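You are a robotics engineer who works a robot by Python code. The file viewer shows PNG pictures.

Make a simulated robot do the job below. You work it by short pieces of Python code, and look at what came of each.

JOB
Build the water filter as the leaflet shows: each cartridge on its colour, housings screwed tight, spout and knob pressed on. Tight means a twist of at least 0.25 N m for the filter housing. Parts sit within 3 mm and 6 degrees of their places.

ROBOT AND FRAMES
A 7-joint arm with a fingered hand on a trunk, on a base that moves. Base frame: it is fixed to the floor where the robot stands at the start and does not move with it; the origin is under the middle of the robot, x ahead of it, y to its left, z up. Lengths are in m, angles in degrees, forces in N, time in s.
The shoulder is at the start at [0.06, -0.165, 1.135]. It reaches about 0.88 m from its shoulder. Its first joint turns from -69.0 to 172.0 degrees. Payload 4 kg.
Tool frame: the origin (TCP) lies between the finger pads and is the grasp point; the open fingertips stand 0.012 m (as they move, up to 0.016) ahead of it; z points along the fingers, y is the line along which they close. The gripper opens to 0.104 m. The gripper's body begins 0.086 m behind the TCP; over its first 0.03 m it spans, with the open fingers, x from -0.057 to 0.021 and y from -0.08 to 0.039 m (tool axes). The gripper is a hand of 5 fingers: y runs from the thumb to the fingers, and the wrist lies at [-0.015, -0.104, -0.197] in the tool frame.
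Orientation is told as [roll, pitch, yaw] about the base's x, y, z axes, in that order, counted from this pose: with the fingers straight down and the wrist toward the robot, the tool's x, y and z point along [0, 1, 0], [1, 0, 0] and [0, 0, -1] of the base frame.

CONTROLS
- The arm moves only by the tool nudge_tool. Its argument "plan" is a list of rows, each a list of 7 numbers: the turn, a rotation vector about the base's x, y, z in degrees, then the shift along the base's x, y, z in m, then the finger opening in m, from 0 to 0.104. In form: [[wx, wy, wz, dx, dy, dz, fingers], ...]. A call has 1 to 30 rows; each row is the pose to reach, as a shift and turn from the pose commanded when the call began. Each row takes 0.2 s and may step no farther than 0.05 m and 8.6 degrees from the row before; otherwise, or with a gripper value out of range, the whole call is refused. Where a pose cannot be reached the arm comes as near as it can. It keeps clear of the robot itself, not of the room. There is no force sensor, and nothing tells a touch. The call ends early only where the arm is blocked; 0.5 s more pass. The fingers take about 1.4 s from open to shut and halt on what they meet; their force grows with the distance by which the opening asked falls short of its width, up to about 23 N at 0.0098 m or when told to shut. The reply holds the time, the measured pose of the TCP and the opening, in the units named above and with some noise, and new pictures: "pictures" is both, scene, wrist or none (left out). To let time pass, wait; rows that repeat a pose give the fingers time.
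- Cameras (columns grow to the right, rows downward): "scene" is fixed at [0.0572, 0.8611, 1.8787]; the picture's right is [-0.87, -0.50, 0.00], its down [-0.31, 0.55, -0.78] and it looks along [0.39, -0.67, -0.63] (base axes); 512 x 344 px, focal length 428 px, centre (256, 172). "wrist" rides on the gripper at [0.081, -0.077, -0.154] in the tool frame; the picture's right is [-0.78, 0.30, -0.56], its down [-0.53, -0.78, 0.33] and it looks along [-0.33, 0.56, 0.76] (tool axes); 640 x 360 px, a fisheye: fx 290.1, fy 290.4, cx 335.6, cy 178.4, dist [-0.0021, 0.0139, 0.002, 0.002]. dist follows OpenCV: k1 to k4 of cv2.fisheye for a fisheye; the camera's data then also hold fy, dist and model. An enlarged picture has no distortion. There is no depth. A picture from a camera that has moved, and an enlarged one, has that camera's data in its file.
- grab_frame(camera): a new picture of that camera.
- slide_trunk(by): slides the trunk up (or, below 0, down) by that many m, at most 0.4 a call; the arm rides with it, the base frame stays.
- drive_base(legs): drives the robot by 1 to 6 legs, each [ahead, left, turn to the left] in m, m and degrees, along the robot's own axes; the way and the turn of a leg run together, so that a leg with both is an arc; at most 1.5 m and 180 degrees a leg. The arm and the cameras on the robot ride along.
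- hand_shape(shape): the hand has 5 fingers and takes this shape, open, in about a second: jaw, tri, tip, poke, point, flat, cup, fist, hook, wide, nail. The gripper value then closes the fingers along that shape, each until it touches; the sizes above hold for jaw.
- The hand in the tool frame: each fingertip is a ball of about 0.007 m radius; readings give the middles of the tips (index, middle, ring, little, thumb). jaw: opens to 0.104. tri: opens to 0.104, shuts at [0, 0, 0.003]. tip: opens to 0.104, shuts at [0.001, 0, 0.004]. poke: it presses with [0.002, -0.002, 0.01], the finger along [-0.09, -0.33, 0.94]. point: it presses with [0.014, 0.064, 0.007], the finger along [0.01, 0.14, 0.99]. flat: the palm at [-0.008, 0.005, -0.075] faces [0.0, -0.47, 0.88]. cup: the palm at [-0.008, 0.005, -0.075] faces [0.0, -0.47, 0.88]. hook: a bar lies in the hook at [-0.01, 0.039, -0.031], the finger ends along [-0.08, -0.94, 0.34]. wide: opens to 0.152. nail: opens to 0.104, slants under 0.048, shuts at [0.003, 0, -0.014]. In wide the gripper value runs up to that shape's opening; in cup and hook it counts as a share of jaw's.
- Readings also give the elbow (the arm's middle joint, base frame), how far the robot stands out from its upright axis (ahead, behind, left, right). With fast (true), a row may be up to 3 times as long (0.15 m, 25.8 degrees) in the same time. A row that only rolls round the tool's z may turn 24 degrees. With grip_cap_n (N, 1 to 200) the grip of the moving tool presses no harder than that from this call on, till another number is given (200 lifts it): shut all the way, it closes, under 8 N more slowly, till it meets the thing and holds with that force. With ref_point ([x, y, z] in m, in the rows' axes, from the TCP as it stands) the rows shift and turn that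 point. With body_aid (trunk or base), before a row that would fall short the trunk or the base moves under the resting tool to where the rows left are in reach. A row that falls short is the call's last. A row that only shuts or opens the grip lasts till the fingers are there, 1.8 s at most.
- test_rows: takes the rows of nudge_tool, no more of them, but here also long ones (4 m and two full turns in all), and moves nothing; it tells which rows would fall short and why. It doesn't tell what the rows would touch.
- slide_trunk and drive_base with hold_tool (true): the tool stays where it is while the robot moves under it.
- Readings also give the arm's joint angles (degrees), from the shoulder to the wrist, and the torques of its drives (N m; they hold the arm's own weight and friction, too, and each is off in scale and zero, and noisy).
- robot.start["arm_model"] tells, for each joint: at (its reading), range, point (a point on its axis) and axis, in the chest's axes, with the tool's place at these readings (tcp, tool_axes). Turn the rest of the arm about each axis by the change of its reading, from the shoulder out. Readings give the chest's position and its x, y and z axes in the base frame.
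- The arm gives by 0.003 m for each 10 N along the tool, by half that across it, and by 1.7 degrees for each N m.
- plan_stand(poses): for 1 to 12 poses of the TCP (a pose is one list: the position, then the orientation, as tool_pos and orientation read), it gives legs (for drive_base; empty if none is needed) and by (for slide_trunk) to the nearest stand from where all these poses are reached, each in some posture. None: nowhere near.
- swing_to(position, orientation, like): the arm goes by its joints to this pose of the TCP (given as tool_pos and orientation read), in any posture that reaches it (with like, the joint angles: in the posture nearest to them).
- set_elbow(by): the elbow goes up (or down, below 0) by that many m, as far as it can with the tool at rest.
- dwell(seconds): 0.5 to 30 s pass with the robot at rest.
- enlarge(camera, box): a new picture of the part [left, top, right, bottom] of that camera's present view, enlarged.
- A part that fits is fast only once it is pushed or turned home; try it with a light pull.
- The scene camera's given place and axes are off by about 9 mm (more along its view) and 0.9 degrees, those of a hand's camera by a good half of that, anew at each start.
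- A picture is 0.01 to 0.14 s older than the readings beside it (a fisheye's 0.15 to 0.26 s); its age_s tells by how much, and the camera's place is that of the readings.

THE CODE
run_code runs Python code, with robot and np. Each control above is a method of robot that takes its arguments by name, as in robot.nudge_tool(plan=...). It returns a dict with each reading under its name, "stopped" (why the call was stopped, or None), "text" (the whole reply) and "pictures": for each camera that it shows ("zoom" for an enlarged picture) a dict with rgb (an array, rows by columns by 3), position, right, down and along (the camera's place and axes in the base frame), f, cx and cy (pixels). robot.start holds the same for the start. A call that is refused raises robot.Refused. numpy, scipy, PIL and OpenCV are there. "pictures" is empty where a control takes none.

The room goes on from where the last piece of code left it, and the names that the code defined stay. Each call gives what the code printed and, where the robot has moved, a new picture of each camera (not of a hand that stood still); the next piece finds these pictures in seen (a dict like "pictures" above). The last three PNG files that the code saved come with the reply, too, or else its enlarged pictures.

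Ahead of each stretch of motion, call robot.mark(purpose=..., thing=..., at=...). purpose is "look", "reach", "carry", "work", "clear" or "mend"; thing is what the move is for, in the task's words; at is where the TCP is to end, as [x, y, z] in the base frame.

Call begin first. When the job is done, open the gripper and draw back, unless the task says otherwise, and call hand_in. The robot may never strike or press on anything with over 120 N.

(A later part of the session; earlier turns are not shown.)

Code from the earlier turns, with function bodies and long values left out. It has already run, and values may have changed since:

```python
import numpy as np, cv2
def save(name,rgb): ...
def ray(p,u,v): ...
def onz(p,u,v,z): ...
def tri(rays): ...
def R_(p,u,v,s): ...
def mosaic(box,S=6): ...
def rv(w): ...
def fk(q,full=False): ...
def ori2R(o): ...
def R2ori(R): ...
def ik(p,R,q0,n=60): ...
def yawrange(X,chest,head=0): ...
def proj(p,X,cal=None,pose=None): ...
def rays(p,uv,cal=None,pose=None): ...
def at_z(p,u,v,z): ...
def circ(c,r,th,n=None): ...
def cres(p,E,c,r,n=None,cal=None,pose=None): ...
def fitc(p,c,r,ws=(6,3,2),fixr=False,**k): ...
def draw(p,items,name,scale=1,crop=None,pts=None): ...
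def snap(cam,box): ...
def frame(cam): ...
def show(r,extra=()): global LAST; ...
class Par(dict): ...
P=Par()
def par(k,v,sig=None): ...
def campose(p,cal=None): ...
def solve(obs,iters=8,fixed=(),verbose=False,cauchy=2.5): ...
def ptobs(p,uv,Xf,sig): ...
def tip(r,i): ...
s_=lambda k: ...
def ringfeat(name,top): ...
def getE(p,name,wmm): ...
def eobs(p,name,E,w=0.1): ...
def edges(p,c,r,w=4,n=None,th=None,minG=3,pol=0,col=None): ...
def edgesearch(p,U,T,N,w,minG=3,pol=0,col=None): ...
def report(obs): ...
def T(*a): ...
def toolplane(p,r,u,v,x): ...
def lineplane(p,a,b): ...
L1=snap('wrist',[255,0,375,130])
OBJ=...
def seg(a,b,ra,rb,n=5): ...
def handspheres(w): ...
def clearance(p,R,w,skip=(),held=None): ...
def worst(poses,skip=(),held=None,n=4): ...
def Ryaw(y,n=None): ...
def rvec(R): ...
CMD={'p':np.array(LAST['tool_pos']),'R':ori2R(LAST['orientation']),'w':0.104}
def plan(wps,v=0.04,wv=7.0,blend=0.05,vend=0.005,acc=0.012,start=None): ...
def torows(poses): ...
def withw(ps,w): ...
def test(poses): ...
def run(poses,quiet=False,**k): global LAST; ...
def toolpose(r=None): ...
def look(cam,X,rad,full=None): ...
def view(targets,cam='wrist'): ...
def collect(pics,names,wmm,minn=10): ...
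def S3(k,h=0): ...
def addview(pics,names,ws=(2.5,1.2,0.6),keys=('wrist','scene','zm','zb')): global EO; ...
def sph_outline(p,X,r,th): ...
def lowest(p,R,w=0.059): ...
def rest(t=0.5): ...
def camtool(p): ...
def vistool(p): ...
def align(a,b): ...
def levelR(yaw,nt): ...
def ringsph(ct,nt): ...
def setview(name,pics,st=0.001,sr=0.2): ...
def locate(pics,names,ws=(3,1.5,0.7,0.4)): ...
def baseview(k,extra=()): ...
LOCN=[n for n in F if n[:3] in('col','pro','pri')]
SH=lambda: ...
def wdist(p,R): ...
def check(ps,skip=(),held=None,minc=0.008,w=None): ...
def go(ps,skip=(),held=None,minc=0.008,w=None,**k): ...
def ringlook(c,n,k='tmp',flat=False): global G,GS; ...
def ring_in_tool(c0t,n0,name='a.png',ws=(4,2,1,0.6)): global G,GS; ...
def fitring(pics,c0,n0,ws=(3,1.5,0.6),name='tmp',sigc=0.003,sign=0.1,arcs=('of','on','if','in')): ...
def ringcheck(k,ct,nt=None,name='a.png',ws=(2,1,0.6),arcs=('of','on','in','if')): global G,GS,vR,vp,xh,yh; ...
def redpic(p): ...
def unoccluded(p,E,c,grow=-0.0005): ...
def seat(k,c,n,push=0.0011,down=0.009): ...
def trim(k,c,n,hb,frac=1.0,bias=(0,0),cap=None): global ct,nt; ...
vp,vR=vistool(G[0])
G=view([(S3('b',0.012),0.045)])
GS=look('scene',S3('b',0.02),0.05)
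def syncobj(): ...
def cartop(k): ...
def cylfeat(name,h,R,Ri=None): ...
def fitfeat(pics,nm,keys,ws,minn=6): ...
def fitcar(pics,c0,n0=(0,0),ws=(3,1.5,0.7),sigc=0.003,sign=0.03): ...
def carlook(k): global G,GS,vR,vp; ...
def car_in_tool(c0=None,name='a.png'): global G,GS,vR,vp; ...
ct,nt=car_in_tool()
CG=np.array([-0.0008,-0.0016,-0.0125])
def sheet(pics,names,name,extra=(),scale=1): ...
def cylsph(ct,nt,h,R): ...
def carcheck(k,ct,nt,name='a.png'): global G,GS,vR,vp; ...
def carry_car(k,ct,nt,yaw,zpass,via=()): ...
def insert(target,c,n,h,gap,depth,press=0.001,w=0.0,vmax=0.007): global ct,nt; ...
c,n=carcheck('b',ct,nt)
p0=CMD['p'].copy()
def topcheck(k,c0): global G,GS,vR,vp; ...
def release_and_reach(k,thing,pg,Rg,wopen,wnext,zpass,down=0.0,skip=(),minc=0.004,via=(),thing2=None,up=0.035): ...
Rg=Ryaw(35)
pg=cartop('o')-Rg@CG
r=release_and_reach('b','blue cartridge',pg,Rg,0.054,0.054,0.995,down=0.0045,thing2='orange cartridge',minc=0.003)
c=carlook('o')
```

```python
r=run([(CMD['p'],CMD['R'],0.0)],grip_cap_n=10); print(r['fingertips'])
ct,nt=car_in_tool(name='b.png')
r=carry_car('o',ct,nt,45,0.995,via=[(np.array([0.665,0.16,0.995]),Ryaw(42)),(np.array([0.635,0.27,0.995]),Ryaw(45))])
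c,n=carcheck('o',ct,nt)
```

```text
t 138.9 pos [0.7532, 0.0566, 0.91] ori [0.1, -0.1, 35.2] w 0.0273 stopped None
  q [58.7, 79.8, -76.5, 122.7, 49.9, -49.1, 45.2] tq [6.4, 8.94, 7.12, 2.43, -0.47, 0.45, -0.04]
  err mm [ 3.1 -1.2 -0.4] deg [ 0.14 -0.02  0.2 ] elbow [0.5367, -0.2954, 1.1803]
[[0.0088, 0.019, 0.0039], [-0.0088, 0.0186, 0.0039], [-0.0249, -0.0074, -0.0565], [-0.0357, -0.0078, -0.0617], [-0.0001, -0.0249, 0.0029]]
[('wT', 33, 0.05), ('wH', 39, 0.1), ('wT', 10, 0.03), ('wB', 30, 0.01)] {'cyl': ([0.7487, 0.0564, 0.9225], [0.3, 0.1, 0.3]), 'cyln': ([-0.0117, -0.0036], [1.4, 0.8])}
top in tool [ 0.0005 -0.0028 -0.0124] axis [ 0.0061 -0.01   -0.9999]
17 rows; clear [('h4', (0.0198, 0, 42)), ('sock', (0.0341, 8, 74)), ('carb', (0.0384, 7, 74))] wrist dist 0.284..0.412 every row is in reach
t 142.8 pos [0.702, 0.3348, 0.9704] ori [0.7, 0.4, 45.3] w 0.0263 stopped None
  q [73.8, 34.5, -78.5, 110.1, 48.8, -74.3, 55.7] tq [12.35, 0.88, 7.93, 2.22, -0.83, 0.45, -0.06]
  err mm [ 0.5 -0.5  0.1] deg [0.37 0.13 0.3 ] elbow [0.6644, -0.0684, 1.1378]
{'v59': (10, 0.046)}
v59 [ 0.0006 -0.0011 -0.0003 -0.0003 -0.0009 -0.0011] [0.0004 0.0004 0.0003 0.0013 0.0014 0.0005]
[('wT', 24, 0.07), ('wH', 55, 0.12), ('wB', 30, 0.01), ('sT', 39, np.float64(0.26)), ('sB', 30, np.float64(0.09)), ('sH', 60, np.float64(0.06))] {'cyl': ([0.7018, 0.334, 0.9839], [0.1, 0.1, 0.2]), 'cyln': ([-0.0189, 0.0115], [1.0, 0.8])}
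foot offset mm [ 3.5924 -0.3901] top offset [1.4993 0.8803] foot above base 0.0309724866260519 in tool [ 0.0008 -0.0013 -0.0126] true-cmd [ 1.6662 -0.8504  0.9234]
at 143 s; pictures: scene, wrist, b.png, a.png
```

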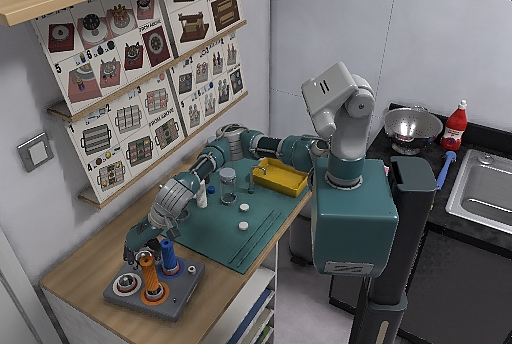

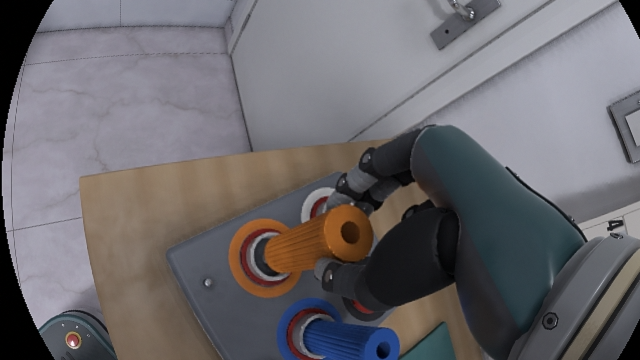

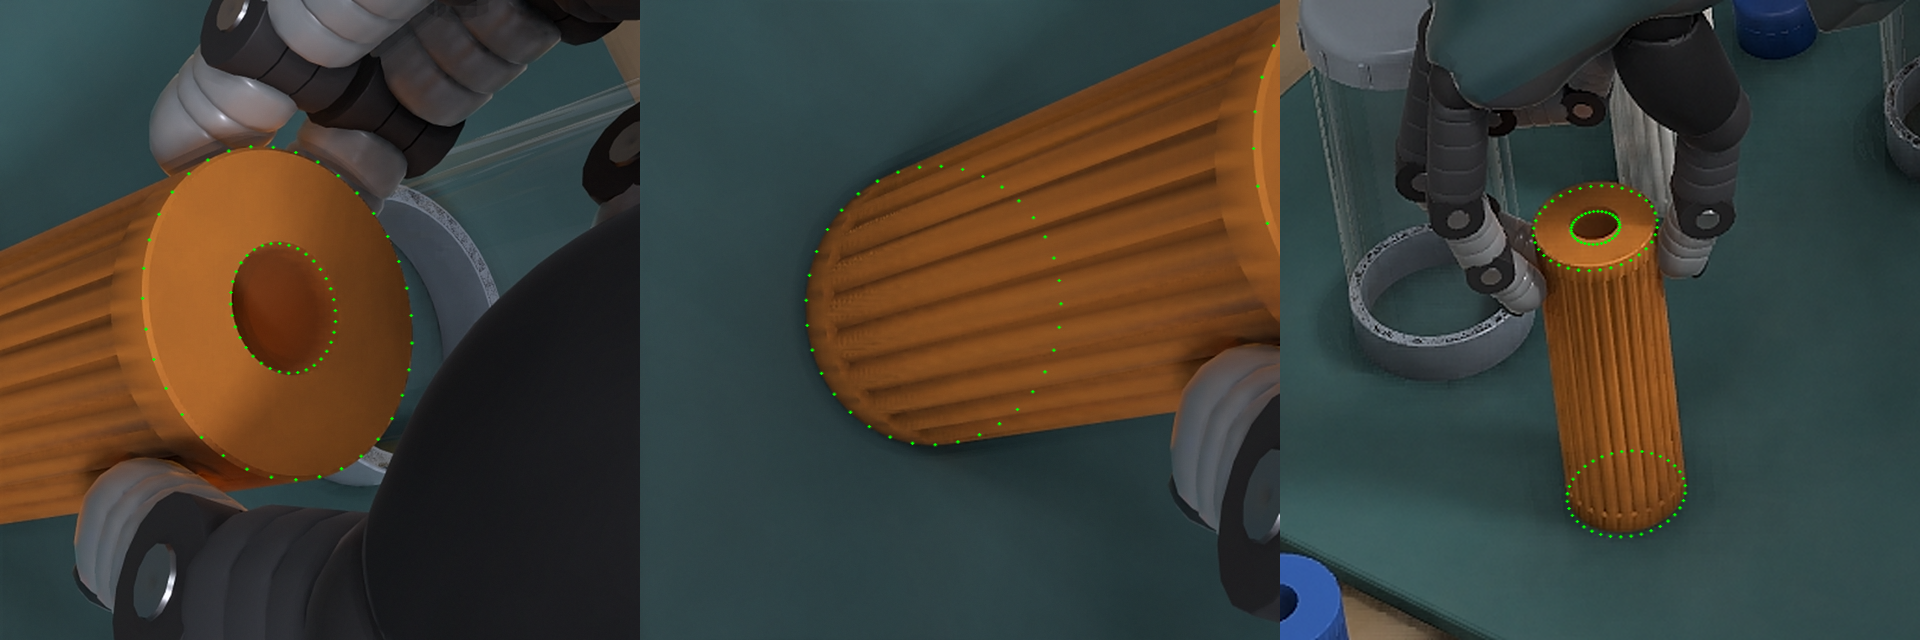

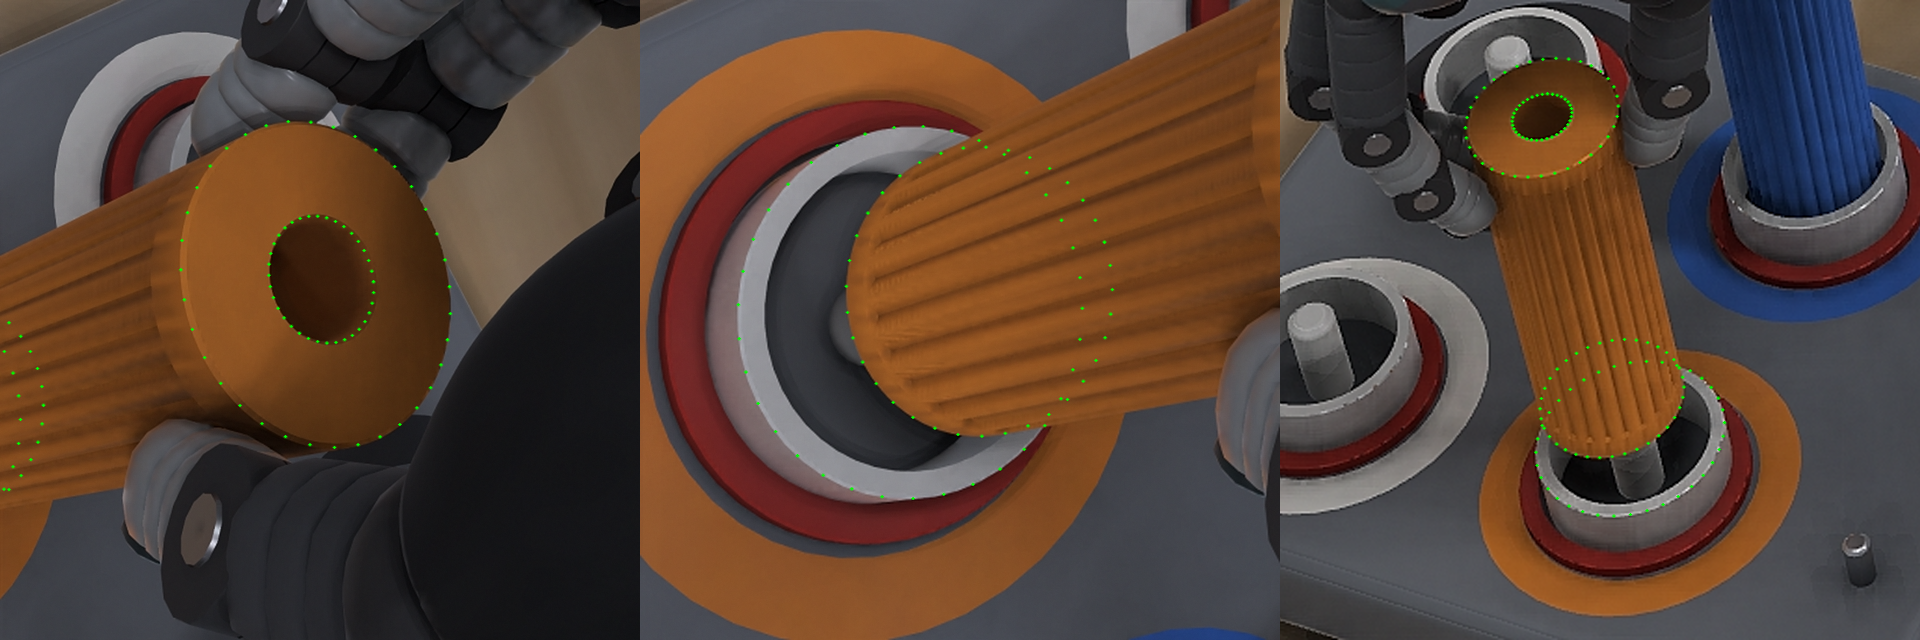

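```python
r=insert(S3('o',0.0004),c,n,s_('hcar'),0.0052,0.0258,press=0.0015)
c=topcheck('o',S3('o',s_('hcar')+0.0005)); sheet([G[-1],GS],['cylT'],'a.png')
OBJ['caro']=[*P['So'],0.018,s_('zb')+s_('hcar')+0.0005]
for k in 'wk':
    for yaw in (-45,-30,-15,0,15,30,45,60,75,90,105):
        Rg=Ryaw(yaw); pg=cartop(k)-Rg@CG; print(k,yaw,worst([(pg+[0,0,h],Rg,0.054) for h in (0,0.02,0.04,0.07,0.11,0.15)],skip=['car'+k]+(['carw'] if k=='k' else []),n=2),round(wdist(pg,Rg),3))
```

```text
t 145.3 pos [0.7006, 0.3354, 0.9391] ori [1.4, 0.7, 45.4] w 0.0267 stopped None
  q [70.4, 34.6, -79.5, 109.0, 45.8, -71.5, 56.0] tq [11.14, 1.21, 6.8, 2.01, -0.55, 0.4, -0.08]
  err mm [0.8 0.9 0.8] deg [-0.01 -0.25  0.39] elbow [0.6601, -0.07, 1.1181]
{'v60': (9, 0.049)}
v60 [ 0.0005 -0.0008  0.0011 -0.0006 -0.0006  0.0001] [0.0004 0.0004 0.0003 0.0015 0.0016 0.0006]
[('wT', 30, 0.15), ('wH', 47, 0.06), ('sT', 42, np.float64(0.14)), ('sH', 60, np.float64(0.15))] {'cyl': ([0.7, 0.3337, 0.9535], [0.2, 0.1, 0.2]), 'cyln': ([-0.0006, 0.0019], [4.1, 4.6])}
top offset [-0.343   0.6011] foot above base mm 0.5619272506205419 in tool [ 0.0009 -0.0014 -0.0133] true-cmd [ 1.5589 -0.356   1.9037]
w -45 [('h1', (0.0186, 0, 39)), ('h4', (0.043, 0, 23))] 0.412
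w -30 [('h1', (0.0247, 0, 39)), ('h4', (0.0505, 0, 23))] 0.398
w -15 [('h1', (0.0314, 0, 38)), ('h4', (0.0501, 0, 4))] 0.393
w 0 [('h1', (0.0378, 0, 20)), ('h4', (0.0399, 0, 4))] 0.396
w 15 [('h4', (0.0302, 0, 4)), ('h1', (0.0314, 2, 20))] 0.408
w 30 [('h4', (0.0221, 0, 4)), ('h1', (0.0272, 2, 20))] 0.426
w 45 [('h4', (0.017, 0, 4)), ('h1', (0.026, 1, 20))] 0.449
w 60 [('h4', (0.0139, 0, 14)), ('h1', (0.0281, 1, 20))] 0.475
w 75 [('h4', (0.0071, 0, 14)), ('h1', (0.033, 0, 20))] 0.501
w 90 [('h4', (0.0065, 0, 14)), ('h1', (0.0397, 0, 23))] 0.526
w 105 [('h4', (0.0122, 0, 14)), ('ledge', (0.0328, 5, 62))] 0.549
k -45 [('h2', (0.0151, 0, 39)), ('h3', (0.0154, 0, 42))] 0.487
k -30 [('h3', (0.0117, 0, 42)), ('h2', (0.0234, 0, 39))] 0.48
k -15 [('h3', (0.0134, 0, 42)), ('ledge', (0.02, 1, 14))] 0.48
k 0 [('ledge', (0.016, 5, 14)), ('h3', (0.0167, 0, 39))] 0.49
k 15 [('ledge', (0.0153, 5, 14)), ('h3', (0.0196, 0, 39))] 0.506
k 30 [('ledge', (0.0151, 0, 45)), ('h2', (0.0192, 0, 20))] 0.528
k 45 [('ledge', (0.0105, 5, 45)), ('h2', (0.0199, 0, 20))] 0.553
k 60 [('ledge', (0.0094, 0, 45)), ('h2', (0.0239, 2, 20))] 0.58
k 75 [('ledge', (0.012, 0, 45)), ('h3', (0.0299, 0, 20))] 0.606
k 90 [('ledge', (-0.0098, 5, 62)), ('h3', (0.0264, 0, 20))] 0.63
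k 105 [('ledge', (-0.035, 5, 62)), ('h3', (0.0261, 2, 20))] 0.65
at 145 s; pictures: scene, wrist, a.png
```

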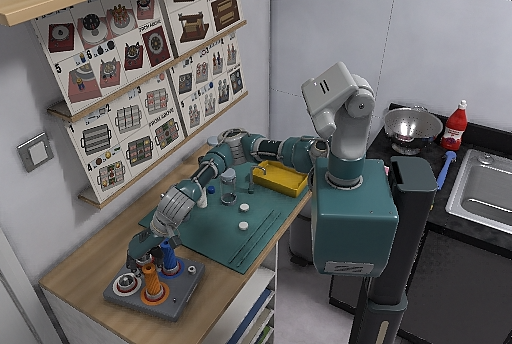

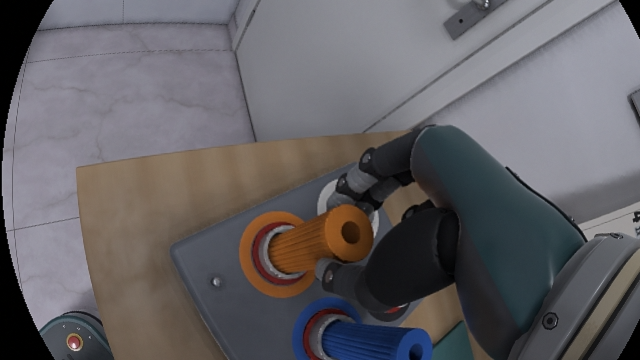

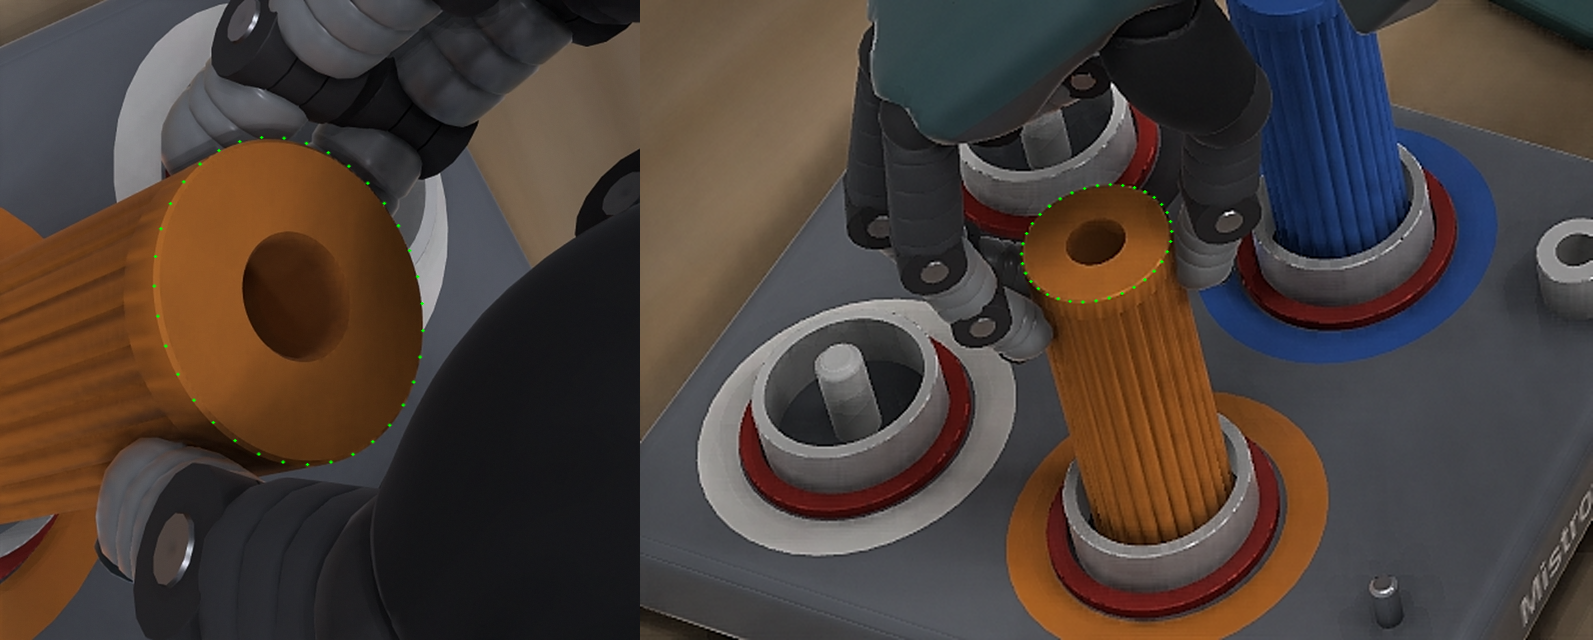

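```python
Rg=Ryaw(20); pg=cartop('w')-Rg@CG
r=release_and_reach('o','orange cartridge',pg,Rg,0.054,0.054,0.995,thing2='white cartridge',minc=0.003)
c=carlook('w')
L2=view([(np.array([0.96,-0.1,0.98]),0.07)])
```

```text
17 rows; clear [('carw', (0.005, 16, 21)), ('caro', (0.0067, 0, 21)), ('h4', (0.0272, 16, 4))] wrist dist 0.356..0.413 every row is in reach
t 150.8 pos [0.8182, -0.0647, 0.9114] ori [0.0, -0.1, 20.0] w 0.0538 stopped None
  q [57.0, 88.9, -75.3, 110.5, 57.8, -42.0, 41.5] tq [5.5, 10.25, 7.69, 0.62, -0.46, 0.53, 0.0]
  err mm [ 0.1 -0.3  1. ] deg [ 0.03 -0.09  0.  ] elbow [0.5011, -0.3228, 1.2039]
[('wT', 50, 0.07), ('wH', 57, 0.13), ('wB', 30, 0.02)] {'cyl': ([0.8183, -0.0655, 0.921], [0.1, 0.1, 0.2]), 'cyln': ([-0.0, 0.0], [0.1, 0.1])}
top in tool [-0.0007 -0.0009 -0.0105]
at 151 s; pictures: scene, wrist, a.png
```

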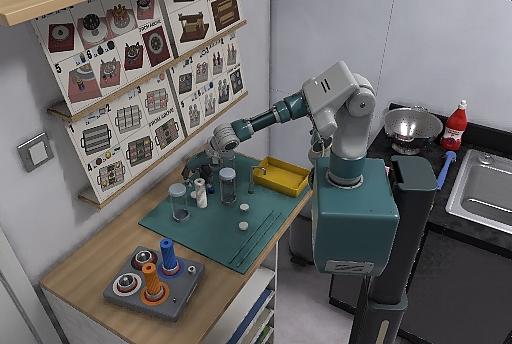

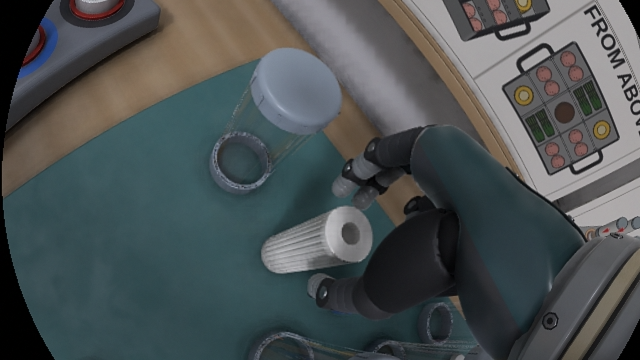

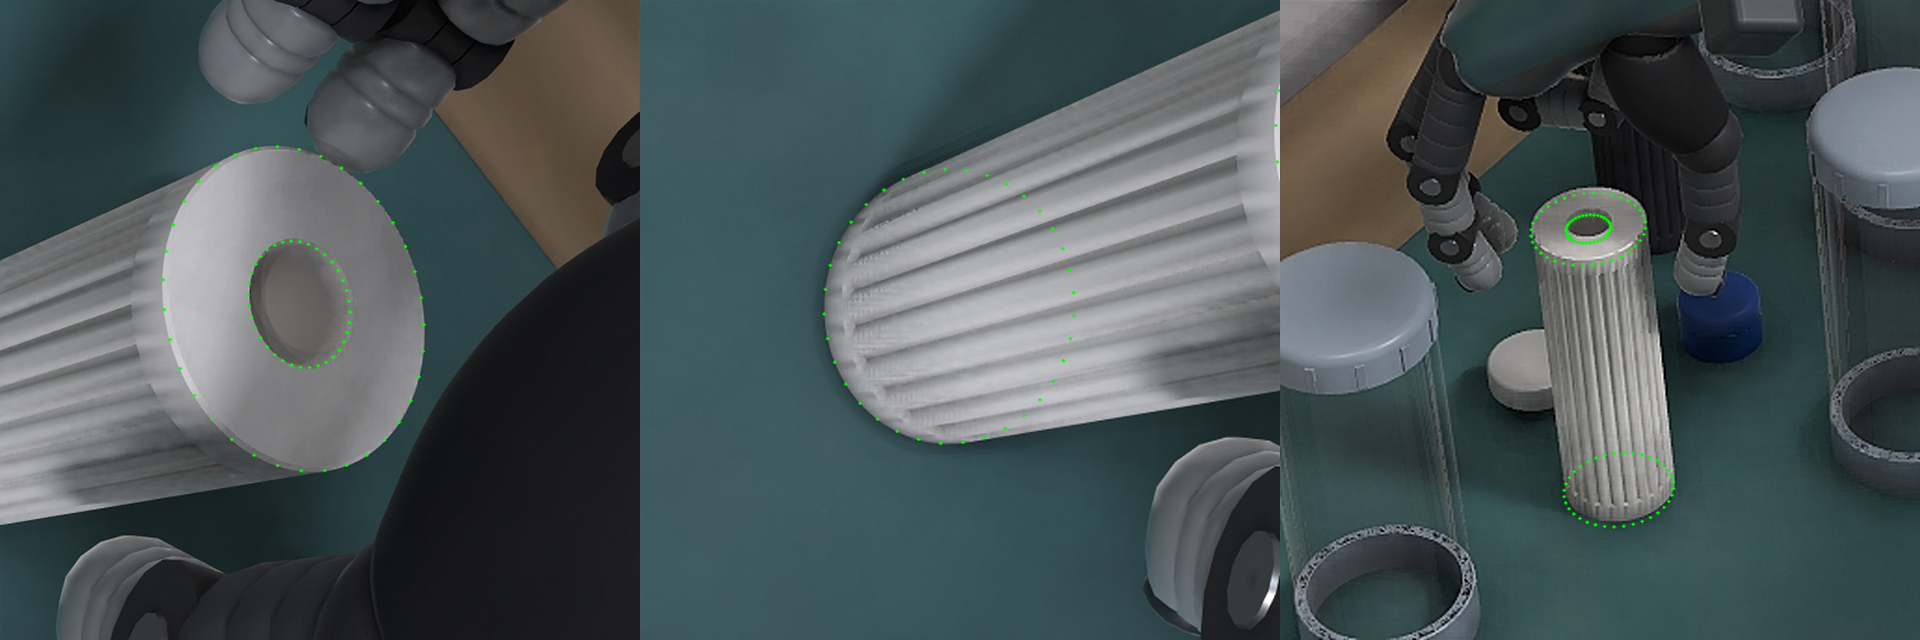

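```python
VH=view([(np.array([0.845,0.025,0.82]),0.042),(np.array([0.845,0.025,0.94]),0.042)]); 
for p in VH: p['view']=G[0]['view']
sheet(VH+[look('scene',np.array([0.845,0.025,0.88]),0.08)],[],'c.png')
r=run([(CMD['p'],CMD['R'],0.0)],grip_cap_n=10); print(r['fingertips'])
ct,nt=car_in_tool(name='b.png')
r=carry_car('w',ct,nt,45,0.995,via=[(np.array([0.76,0.01,0.995]),Ryaw(28)),(np.array([0.80,0.19,0.995]),Ryaw(40))])
c,n=carcheck('w',ct,nt)
```

```text
t 152.3 pos [0.8182, -0.0646, 0.9114] ori [0.0, -0.1, 20.0] w 0.0269 stopped None
  q [57.0, 88.9, -75.4, 110.5, 57.8, -42.0, 41.5] tq [5.74, 11.12, 7.84, 0.89, -0.48, 0.52, 0.0]
  err mm [ 0.1 -0.2  1. ] deg [ 0.03 -0.09  0.  ] elbow [0.5011, -0.3228, 1.2039]
[[0.0088, 0.0177, 0.0038], [-0.008, 0.0199, 0.0035], [-0.0262, -0.0071, -0.0571], [-0.0359, -0.0088, -0.0634], [-0.0005, -0.0252, 0.0028]]
[('wT', 24, 0.06), ('wH', 45, 0.13), ('wB', 30, 0.01)] {'cyl': ([0.8167, -0.0665, 0.9225], [0.3, 0.1, 0.4]), 'cyln': ([-0.01, -0.0098], [1.7, 1.0])}
top in tool [-0.0013 -0.0028 -0.0122] axis [-0.0068 -0.0113 -0.9999]
20 rows; clear [('cap3', (0.0203, 0, 74)), ('colk', (0.0233, 11, 74)), ('h4', (0.0291, 4, 74))] wrist dist 0.346..0.492 every row is in reach
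t 156.4 pos [0.7925, 0.3504, 0.9688] ori [0.1, 0.7, 44.8] w 0.0252 stopped None
  q [75.4, 30.7, -76.4, 91.1, 54.0, -67.9, 41.7] tq [14.26, 0.31, 8.1, 2.48, -0.65, 0.53, 0.0]
  err mm [ 0.8 -1.9 -1.7] deg [ 0.31  0.38 -0.2 ] elbow [0.6668, -0.044, 1.1415]
{'v65': (10, 0.05)}
v65 [ 0.0007 -0.001   0.0021 -0.0019 -0.0016  0.0001] [0.0005 0.0004 0.0002 0.0014 0.0017 0.0004]
[('wT', 18, 0.09), ('wH', 46, 0.23), ('wB', 30, 0.03), ('sT', 36, np.float64(0.46)), ('sB', 30, np.float64(0.24)), ('sH', 60, np.float64(0.16))] {'cyl': ([0.7938, 0.3485, 0.9831], [0.2, 0.1, 0.2]), 'cyln': ([0.015, 0.0019], [1.1, 0.9])}
foot offset mm [ 0.4287 -0.7968] top offset [ 2.0928 -0.5902] foot above base 0.03015907687374353 in tool [-0.0026 -0.0012 -0.0108] true-cmd [ 1.0701 -1.184   1.7104]
at 156 s; pictures: scene, wrist, c.png, b.png, a.png
```

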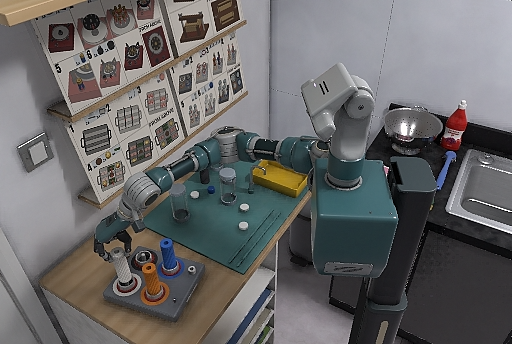

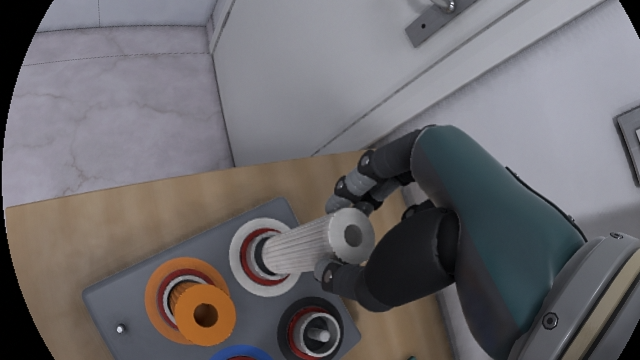

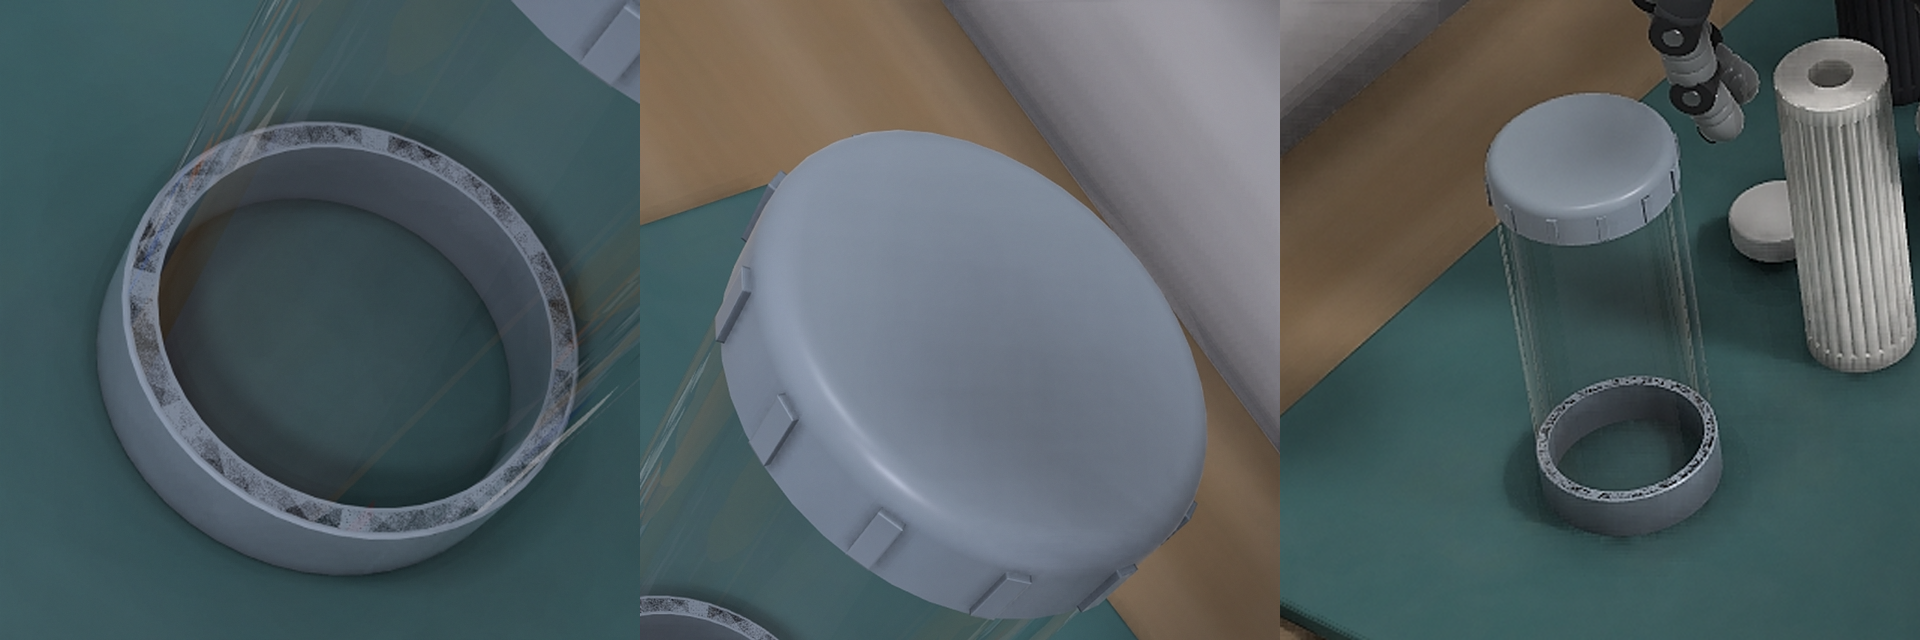

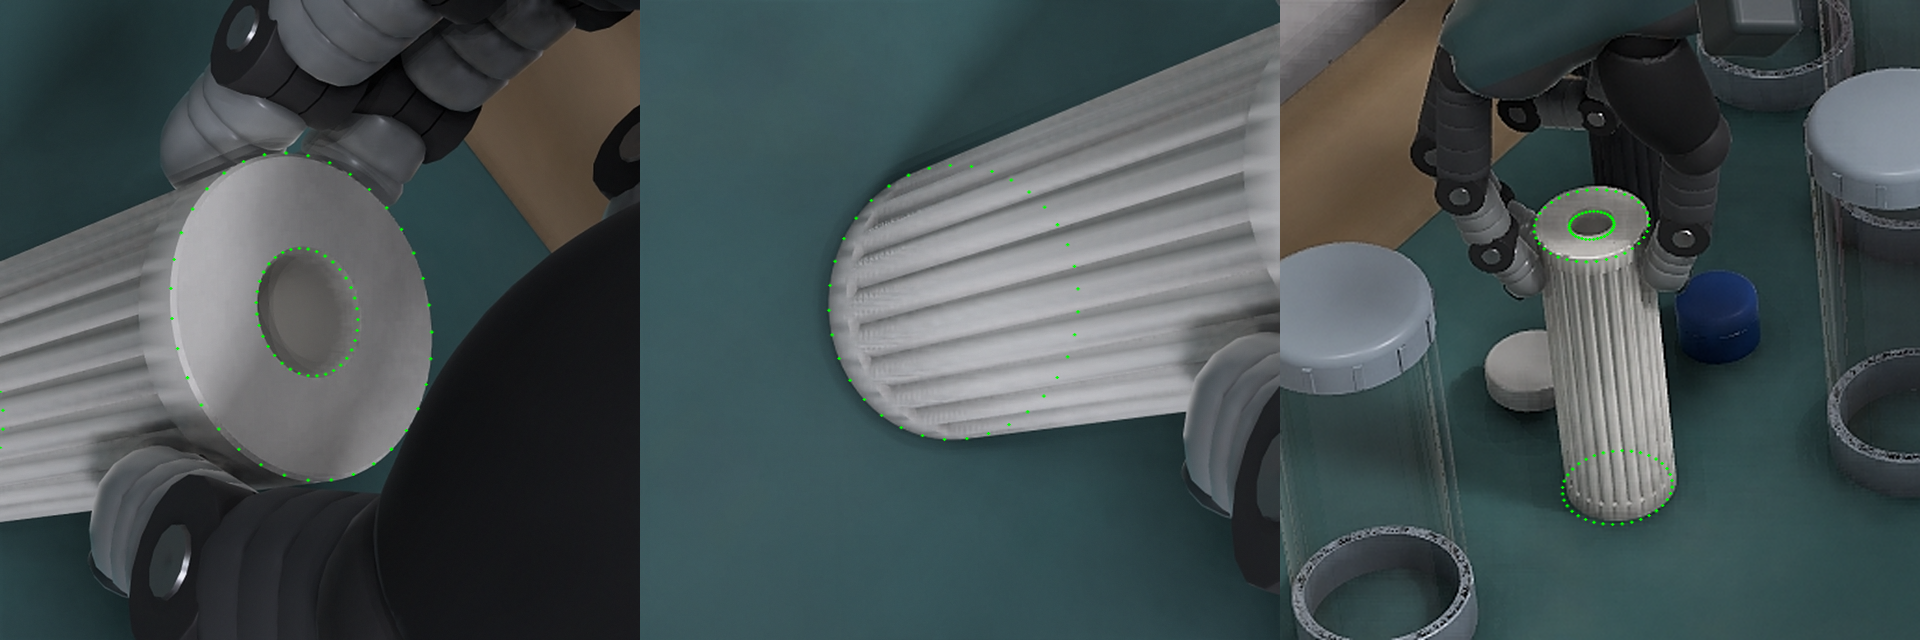

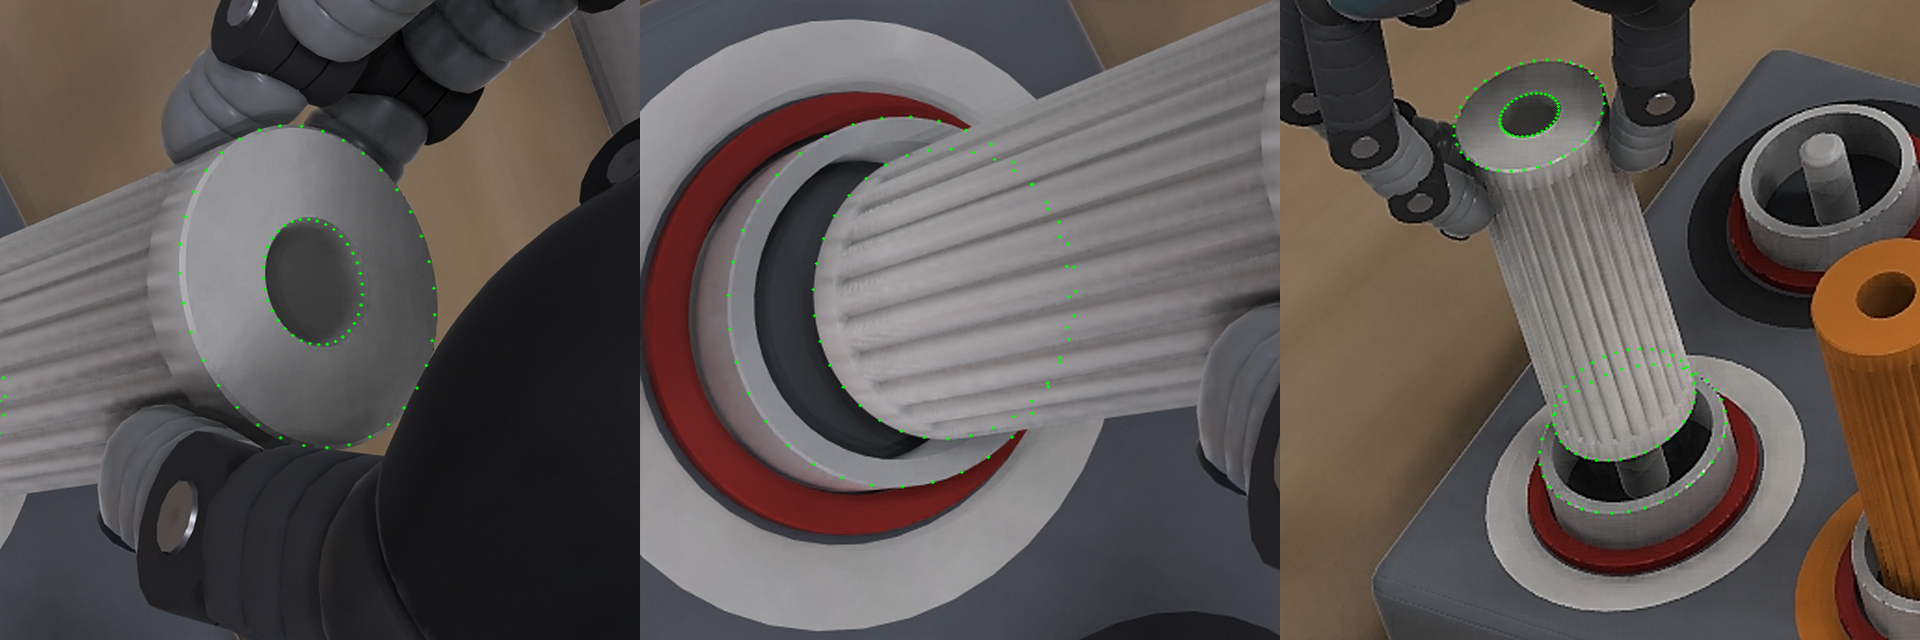

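```python
r=insert(S3('w',0.0004),c,n,s_('hcar'),0.0044,0.0258,press=0.0015)
c=topcheck('w',S3('w',s_('hcar')+0.0005)); sheet([G[-1],GS],['cylT'],'a.png')
OBJ['carw']=[*P['Sw'],0.018,s_('zb')+s_('hcar')+0.0005]
L3=snap('scene',[130,110,230,177])
ims=[]
for p in (L1,L2[0],L3):
    im=cv2.resize(p['rgb'],None,fx=640/p['rgb'].shape[0],fy=640/p['rgb'].shape[0]); s=640/p['rgb'].shape[0]
    for (x,z),col in (((0.96,0.965),(255,0,0)),((0.96,0.985),(0,255,0)),((0.97,0.965),(0,0,255))):
        for u in proj(p,[[x,y,z] for y in np.arange(-0.4,0.2,0.01)])*s: 
            if abs(u).max()<5000: cv2.circle(im,tuple(u.astype(int)),2,col,-1)
    ims.append(im[:,:640])
save('b.png',np.hstack(ims))
```

```text
t 159.0 pos [0.791, 0.353, 0.9399] ori [-0.7, -0.2, 45.1] w 0.0252 stopped None
  q [72.7, 30.7, -78.4, 91.1, 49.9, -64.5, 43.1] tq [12.72, -0.08, 7.1, 1.77, -0.3, 0.29, -0.09]
  err mm [1.2 0.1 0.6] deg [0.27 0.04 0.11] elbow [0.6647, -0.0417, 1.1276]
{'v66': (10, 0.051)}
v66 [ 0.     -0.0007 -0.0004  0.0003  0.0004  0.0003] [0.0004 0.0003 0.0002 0.0013 0.0017 0.0005]
[('wT', 20, 0.11), ('wH', 34, 0.07), ('sT', 31, np.float64(0.12)), ('sH', 60, np.float64(0.14))] {'cyl': ([0.791, 0.3492, 0.9532], [0.2, 0.1, 0.3]), 'cyln': ([-0.0004, 0.0004], [4.1, 4.7])}
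top offset [-0.7662  0.1029] foot above base mm 0.31177264138415595 in tool [-0.0019 -0.0018 -0.0125] true-cmd [ 1.1972 -1.1104  1.435 ]
at 159 s; pictures: scene, wrist, a.png, b.png
```

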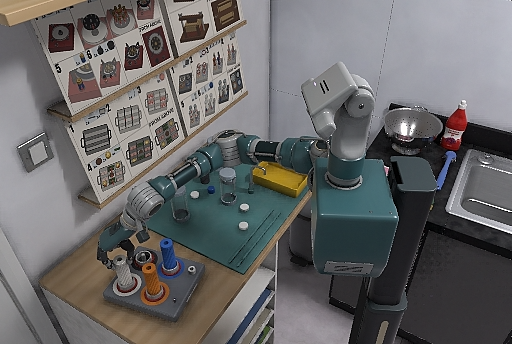

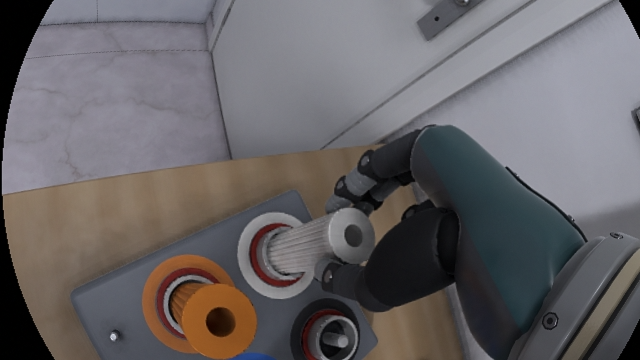

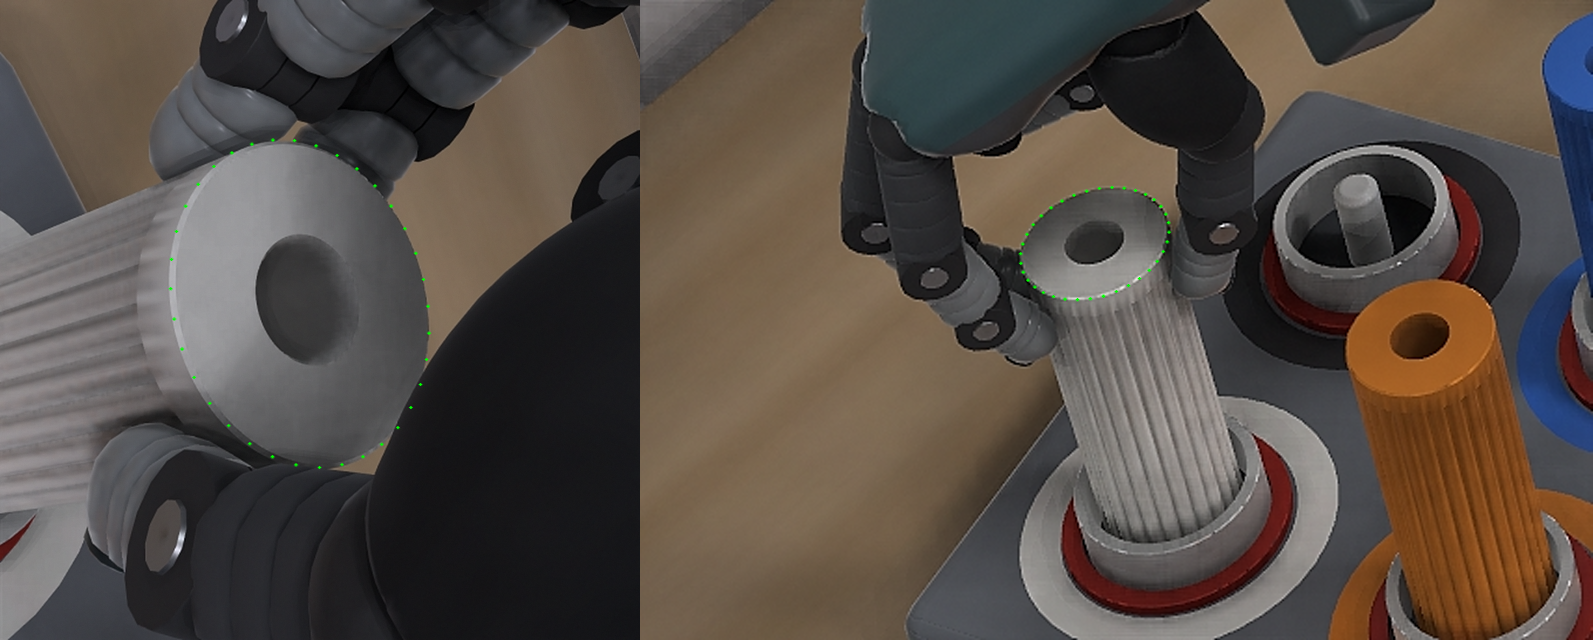

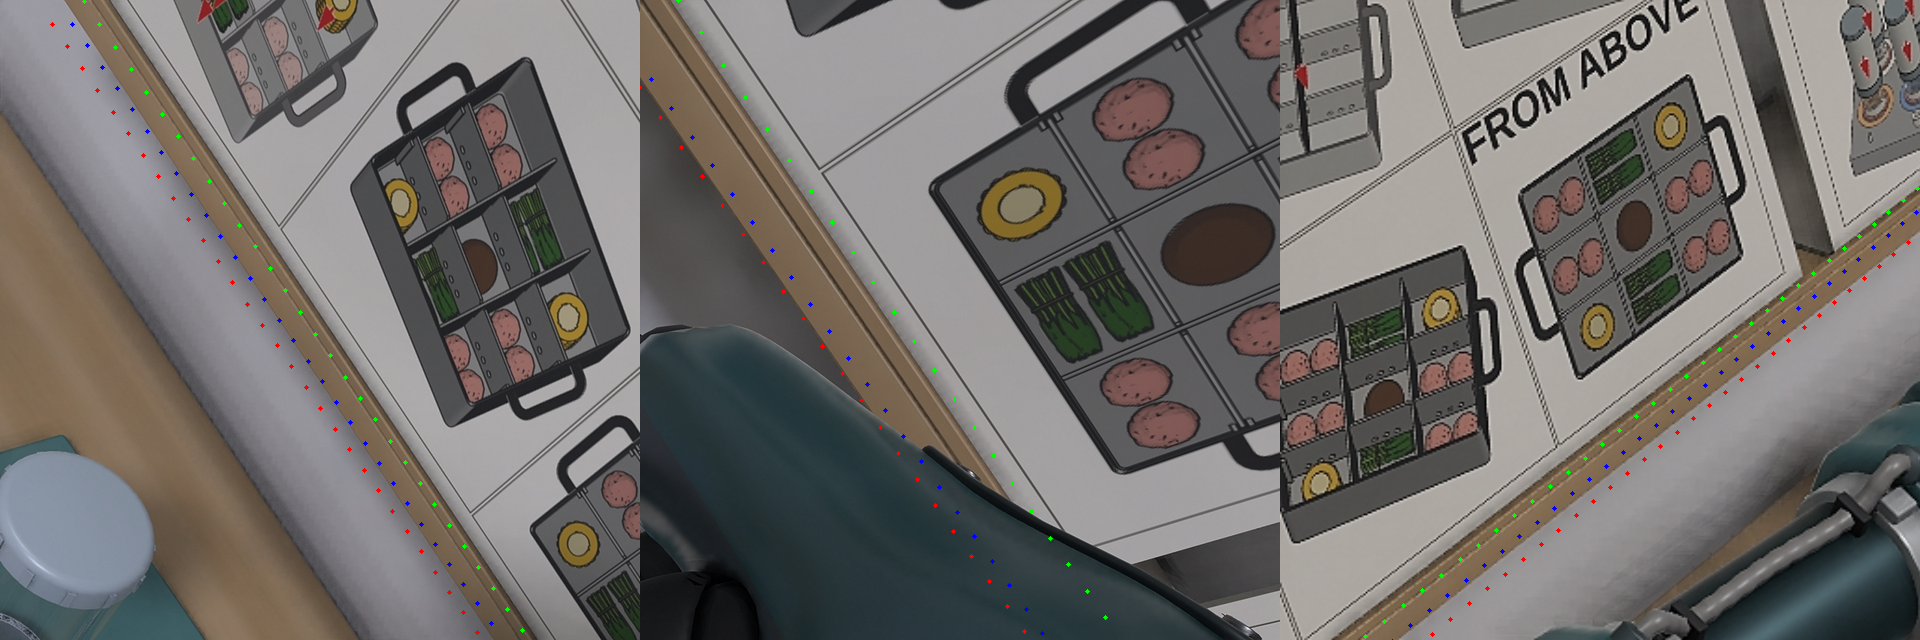

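```python
LEDGE=[0.968,0.955]
Rg=Ryaw(15); pg=cartop('k')-Rg@CG
r=release_and_reach('w','white cartridge',pg,Rg,0.054,0.054,0.995,thing2='black cartridge',minc=0.003)
c=carlook('k')
VK=view([(np.array([0.831,-0.1425,0.822]),0.028),(np.array([0.867,-0.086,0.822]),0.03)])
for p in VK: p['view']=G[0]['view']
sheet(VK,[],'b.png')
```

```text
20 rows; clear [('cark', (0.005, 18, 21)), ('carw', (0.0064, 0, 20)), ('h3', (0.0194, 19, 39))] wrist dist 0.420..0.505 every row is in reach
t 165.1 pos [0.8882, -0.1827, 0.9088] ori [0.1, -0.1, 15.2] w 0.0539 stopped None
  q [56.3, 89.3, -73.7, 88.1, 81.4, -35.9, 13.7] tq [5.95, 13.22, 7.72, -0.55, 0.0, 0.65, -0.04]
  err mm [ 2.2 -1.2 -1.6] deg [ 0.12 -0.07  0.2 ] elbow [0.5015, -0.3247, 1.2067]
[('wT', 45, 0.05), ('wH', 39, 0.13), ('wB', 30, 0.01)] {'cyl': ([0.8856, -0.1832, 0.9231], [0.1, 0.1, 0.2]), 'cyln': ([0.0, 0.0], [0.1, 0.1])}
top in tool [-0.0003 -0.0017 -0.013 ]
at 165 s; pictures: scene, wrist, a.png, b.png
```

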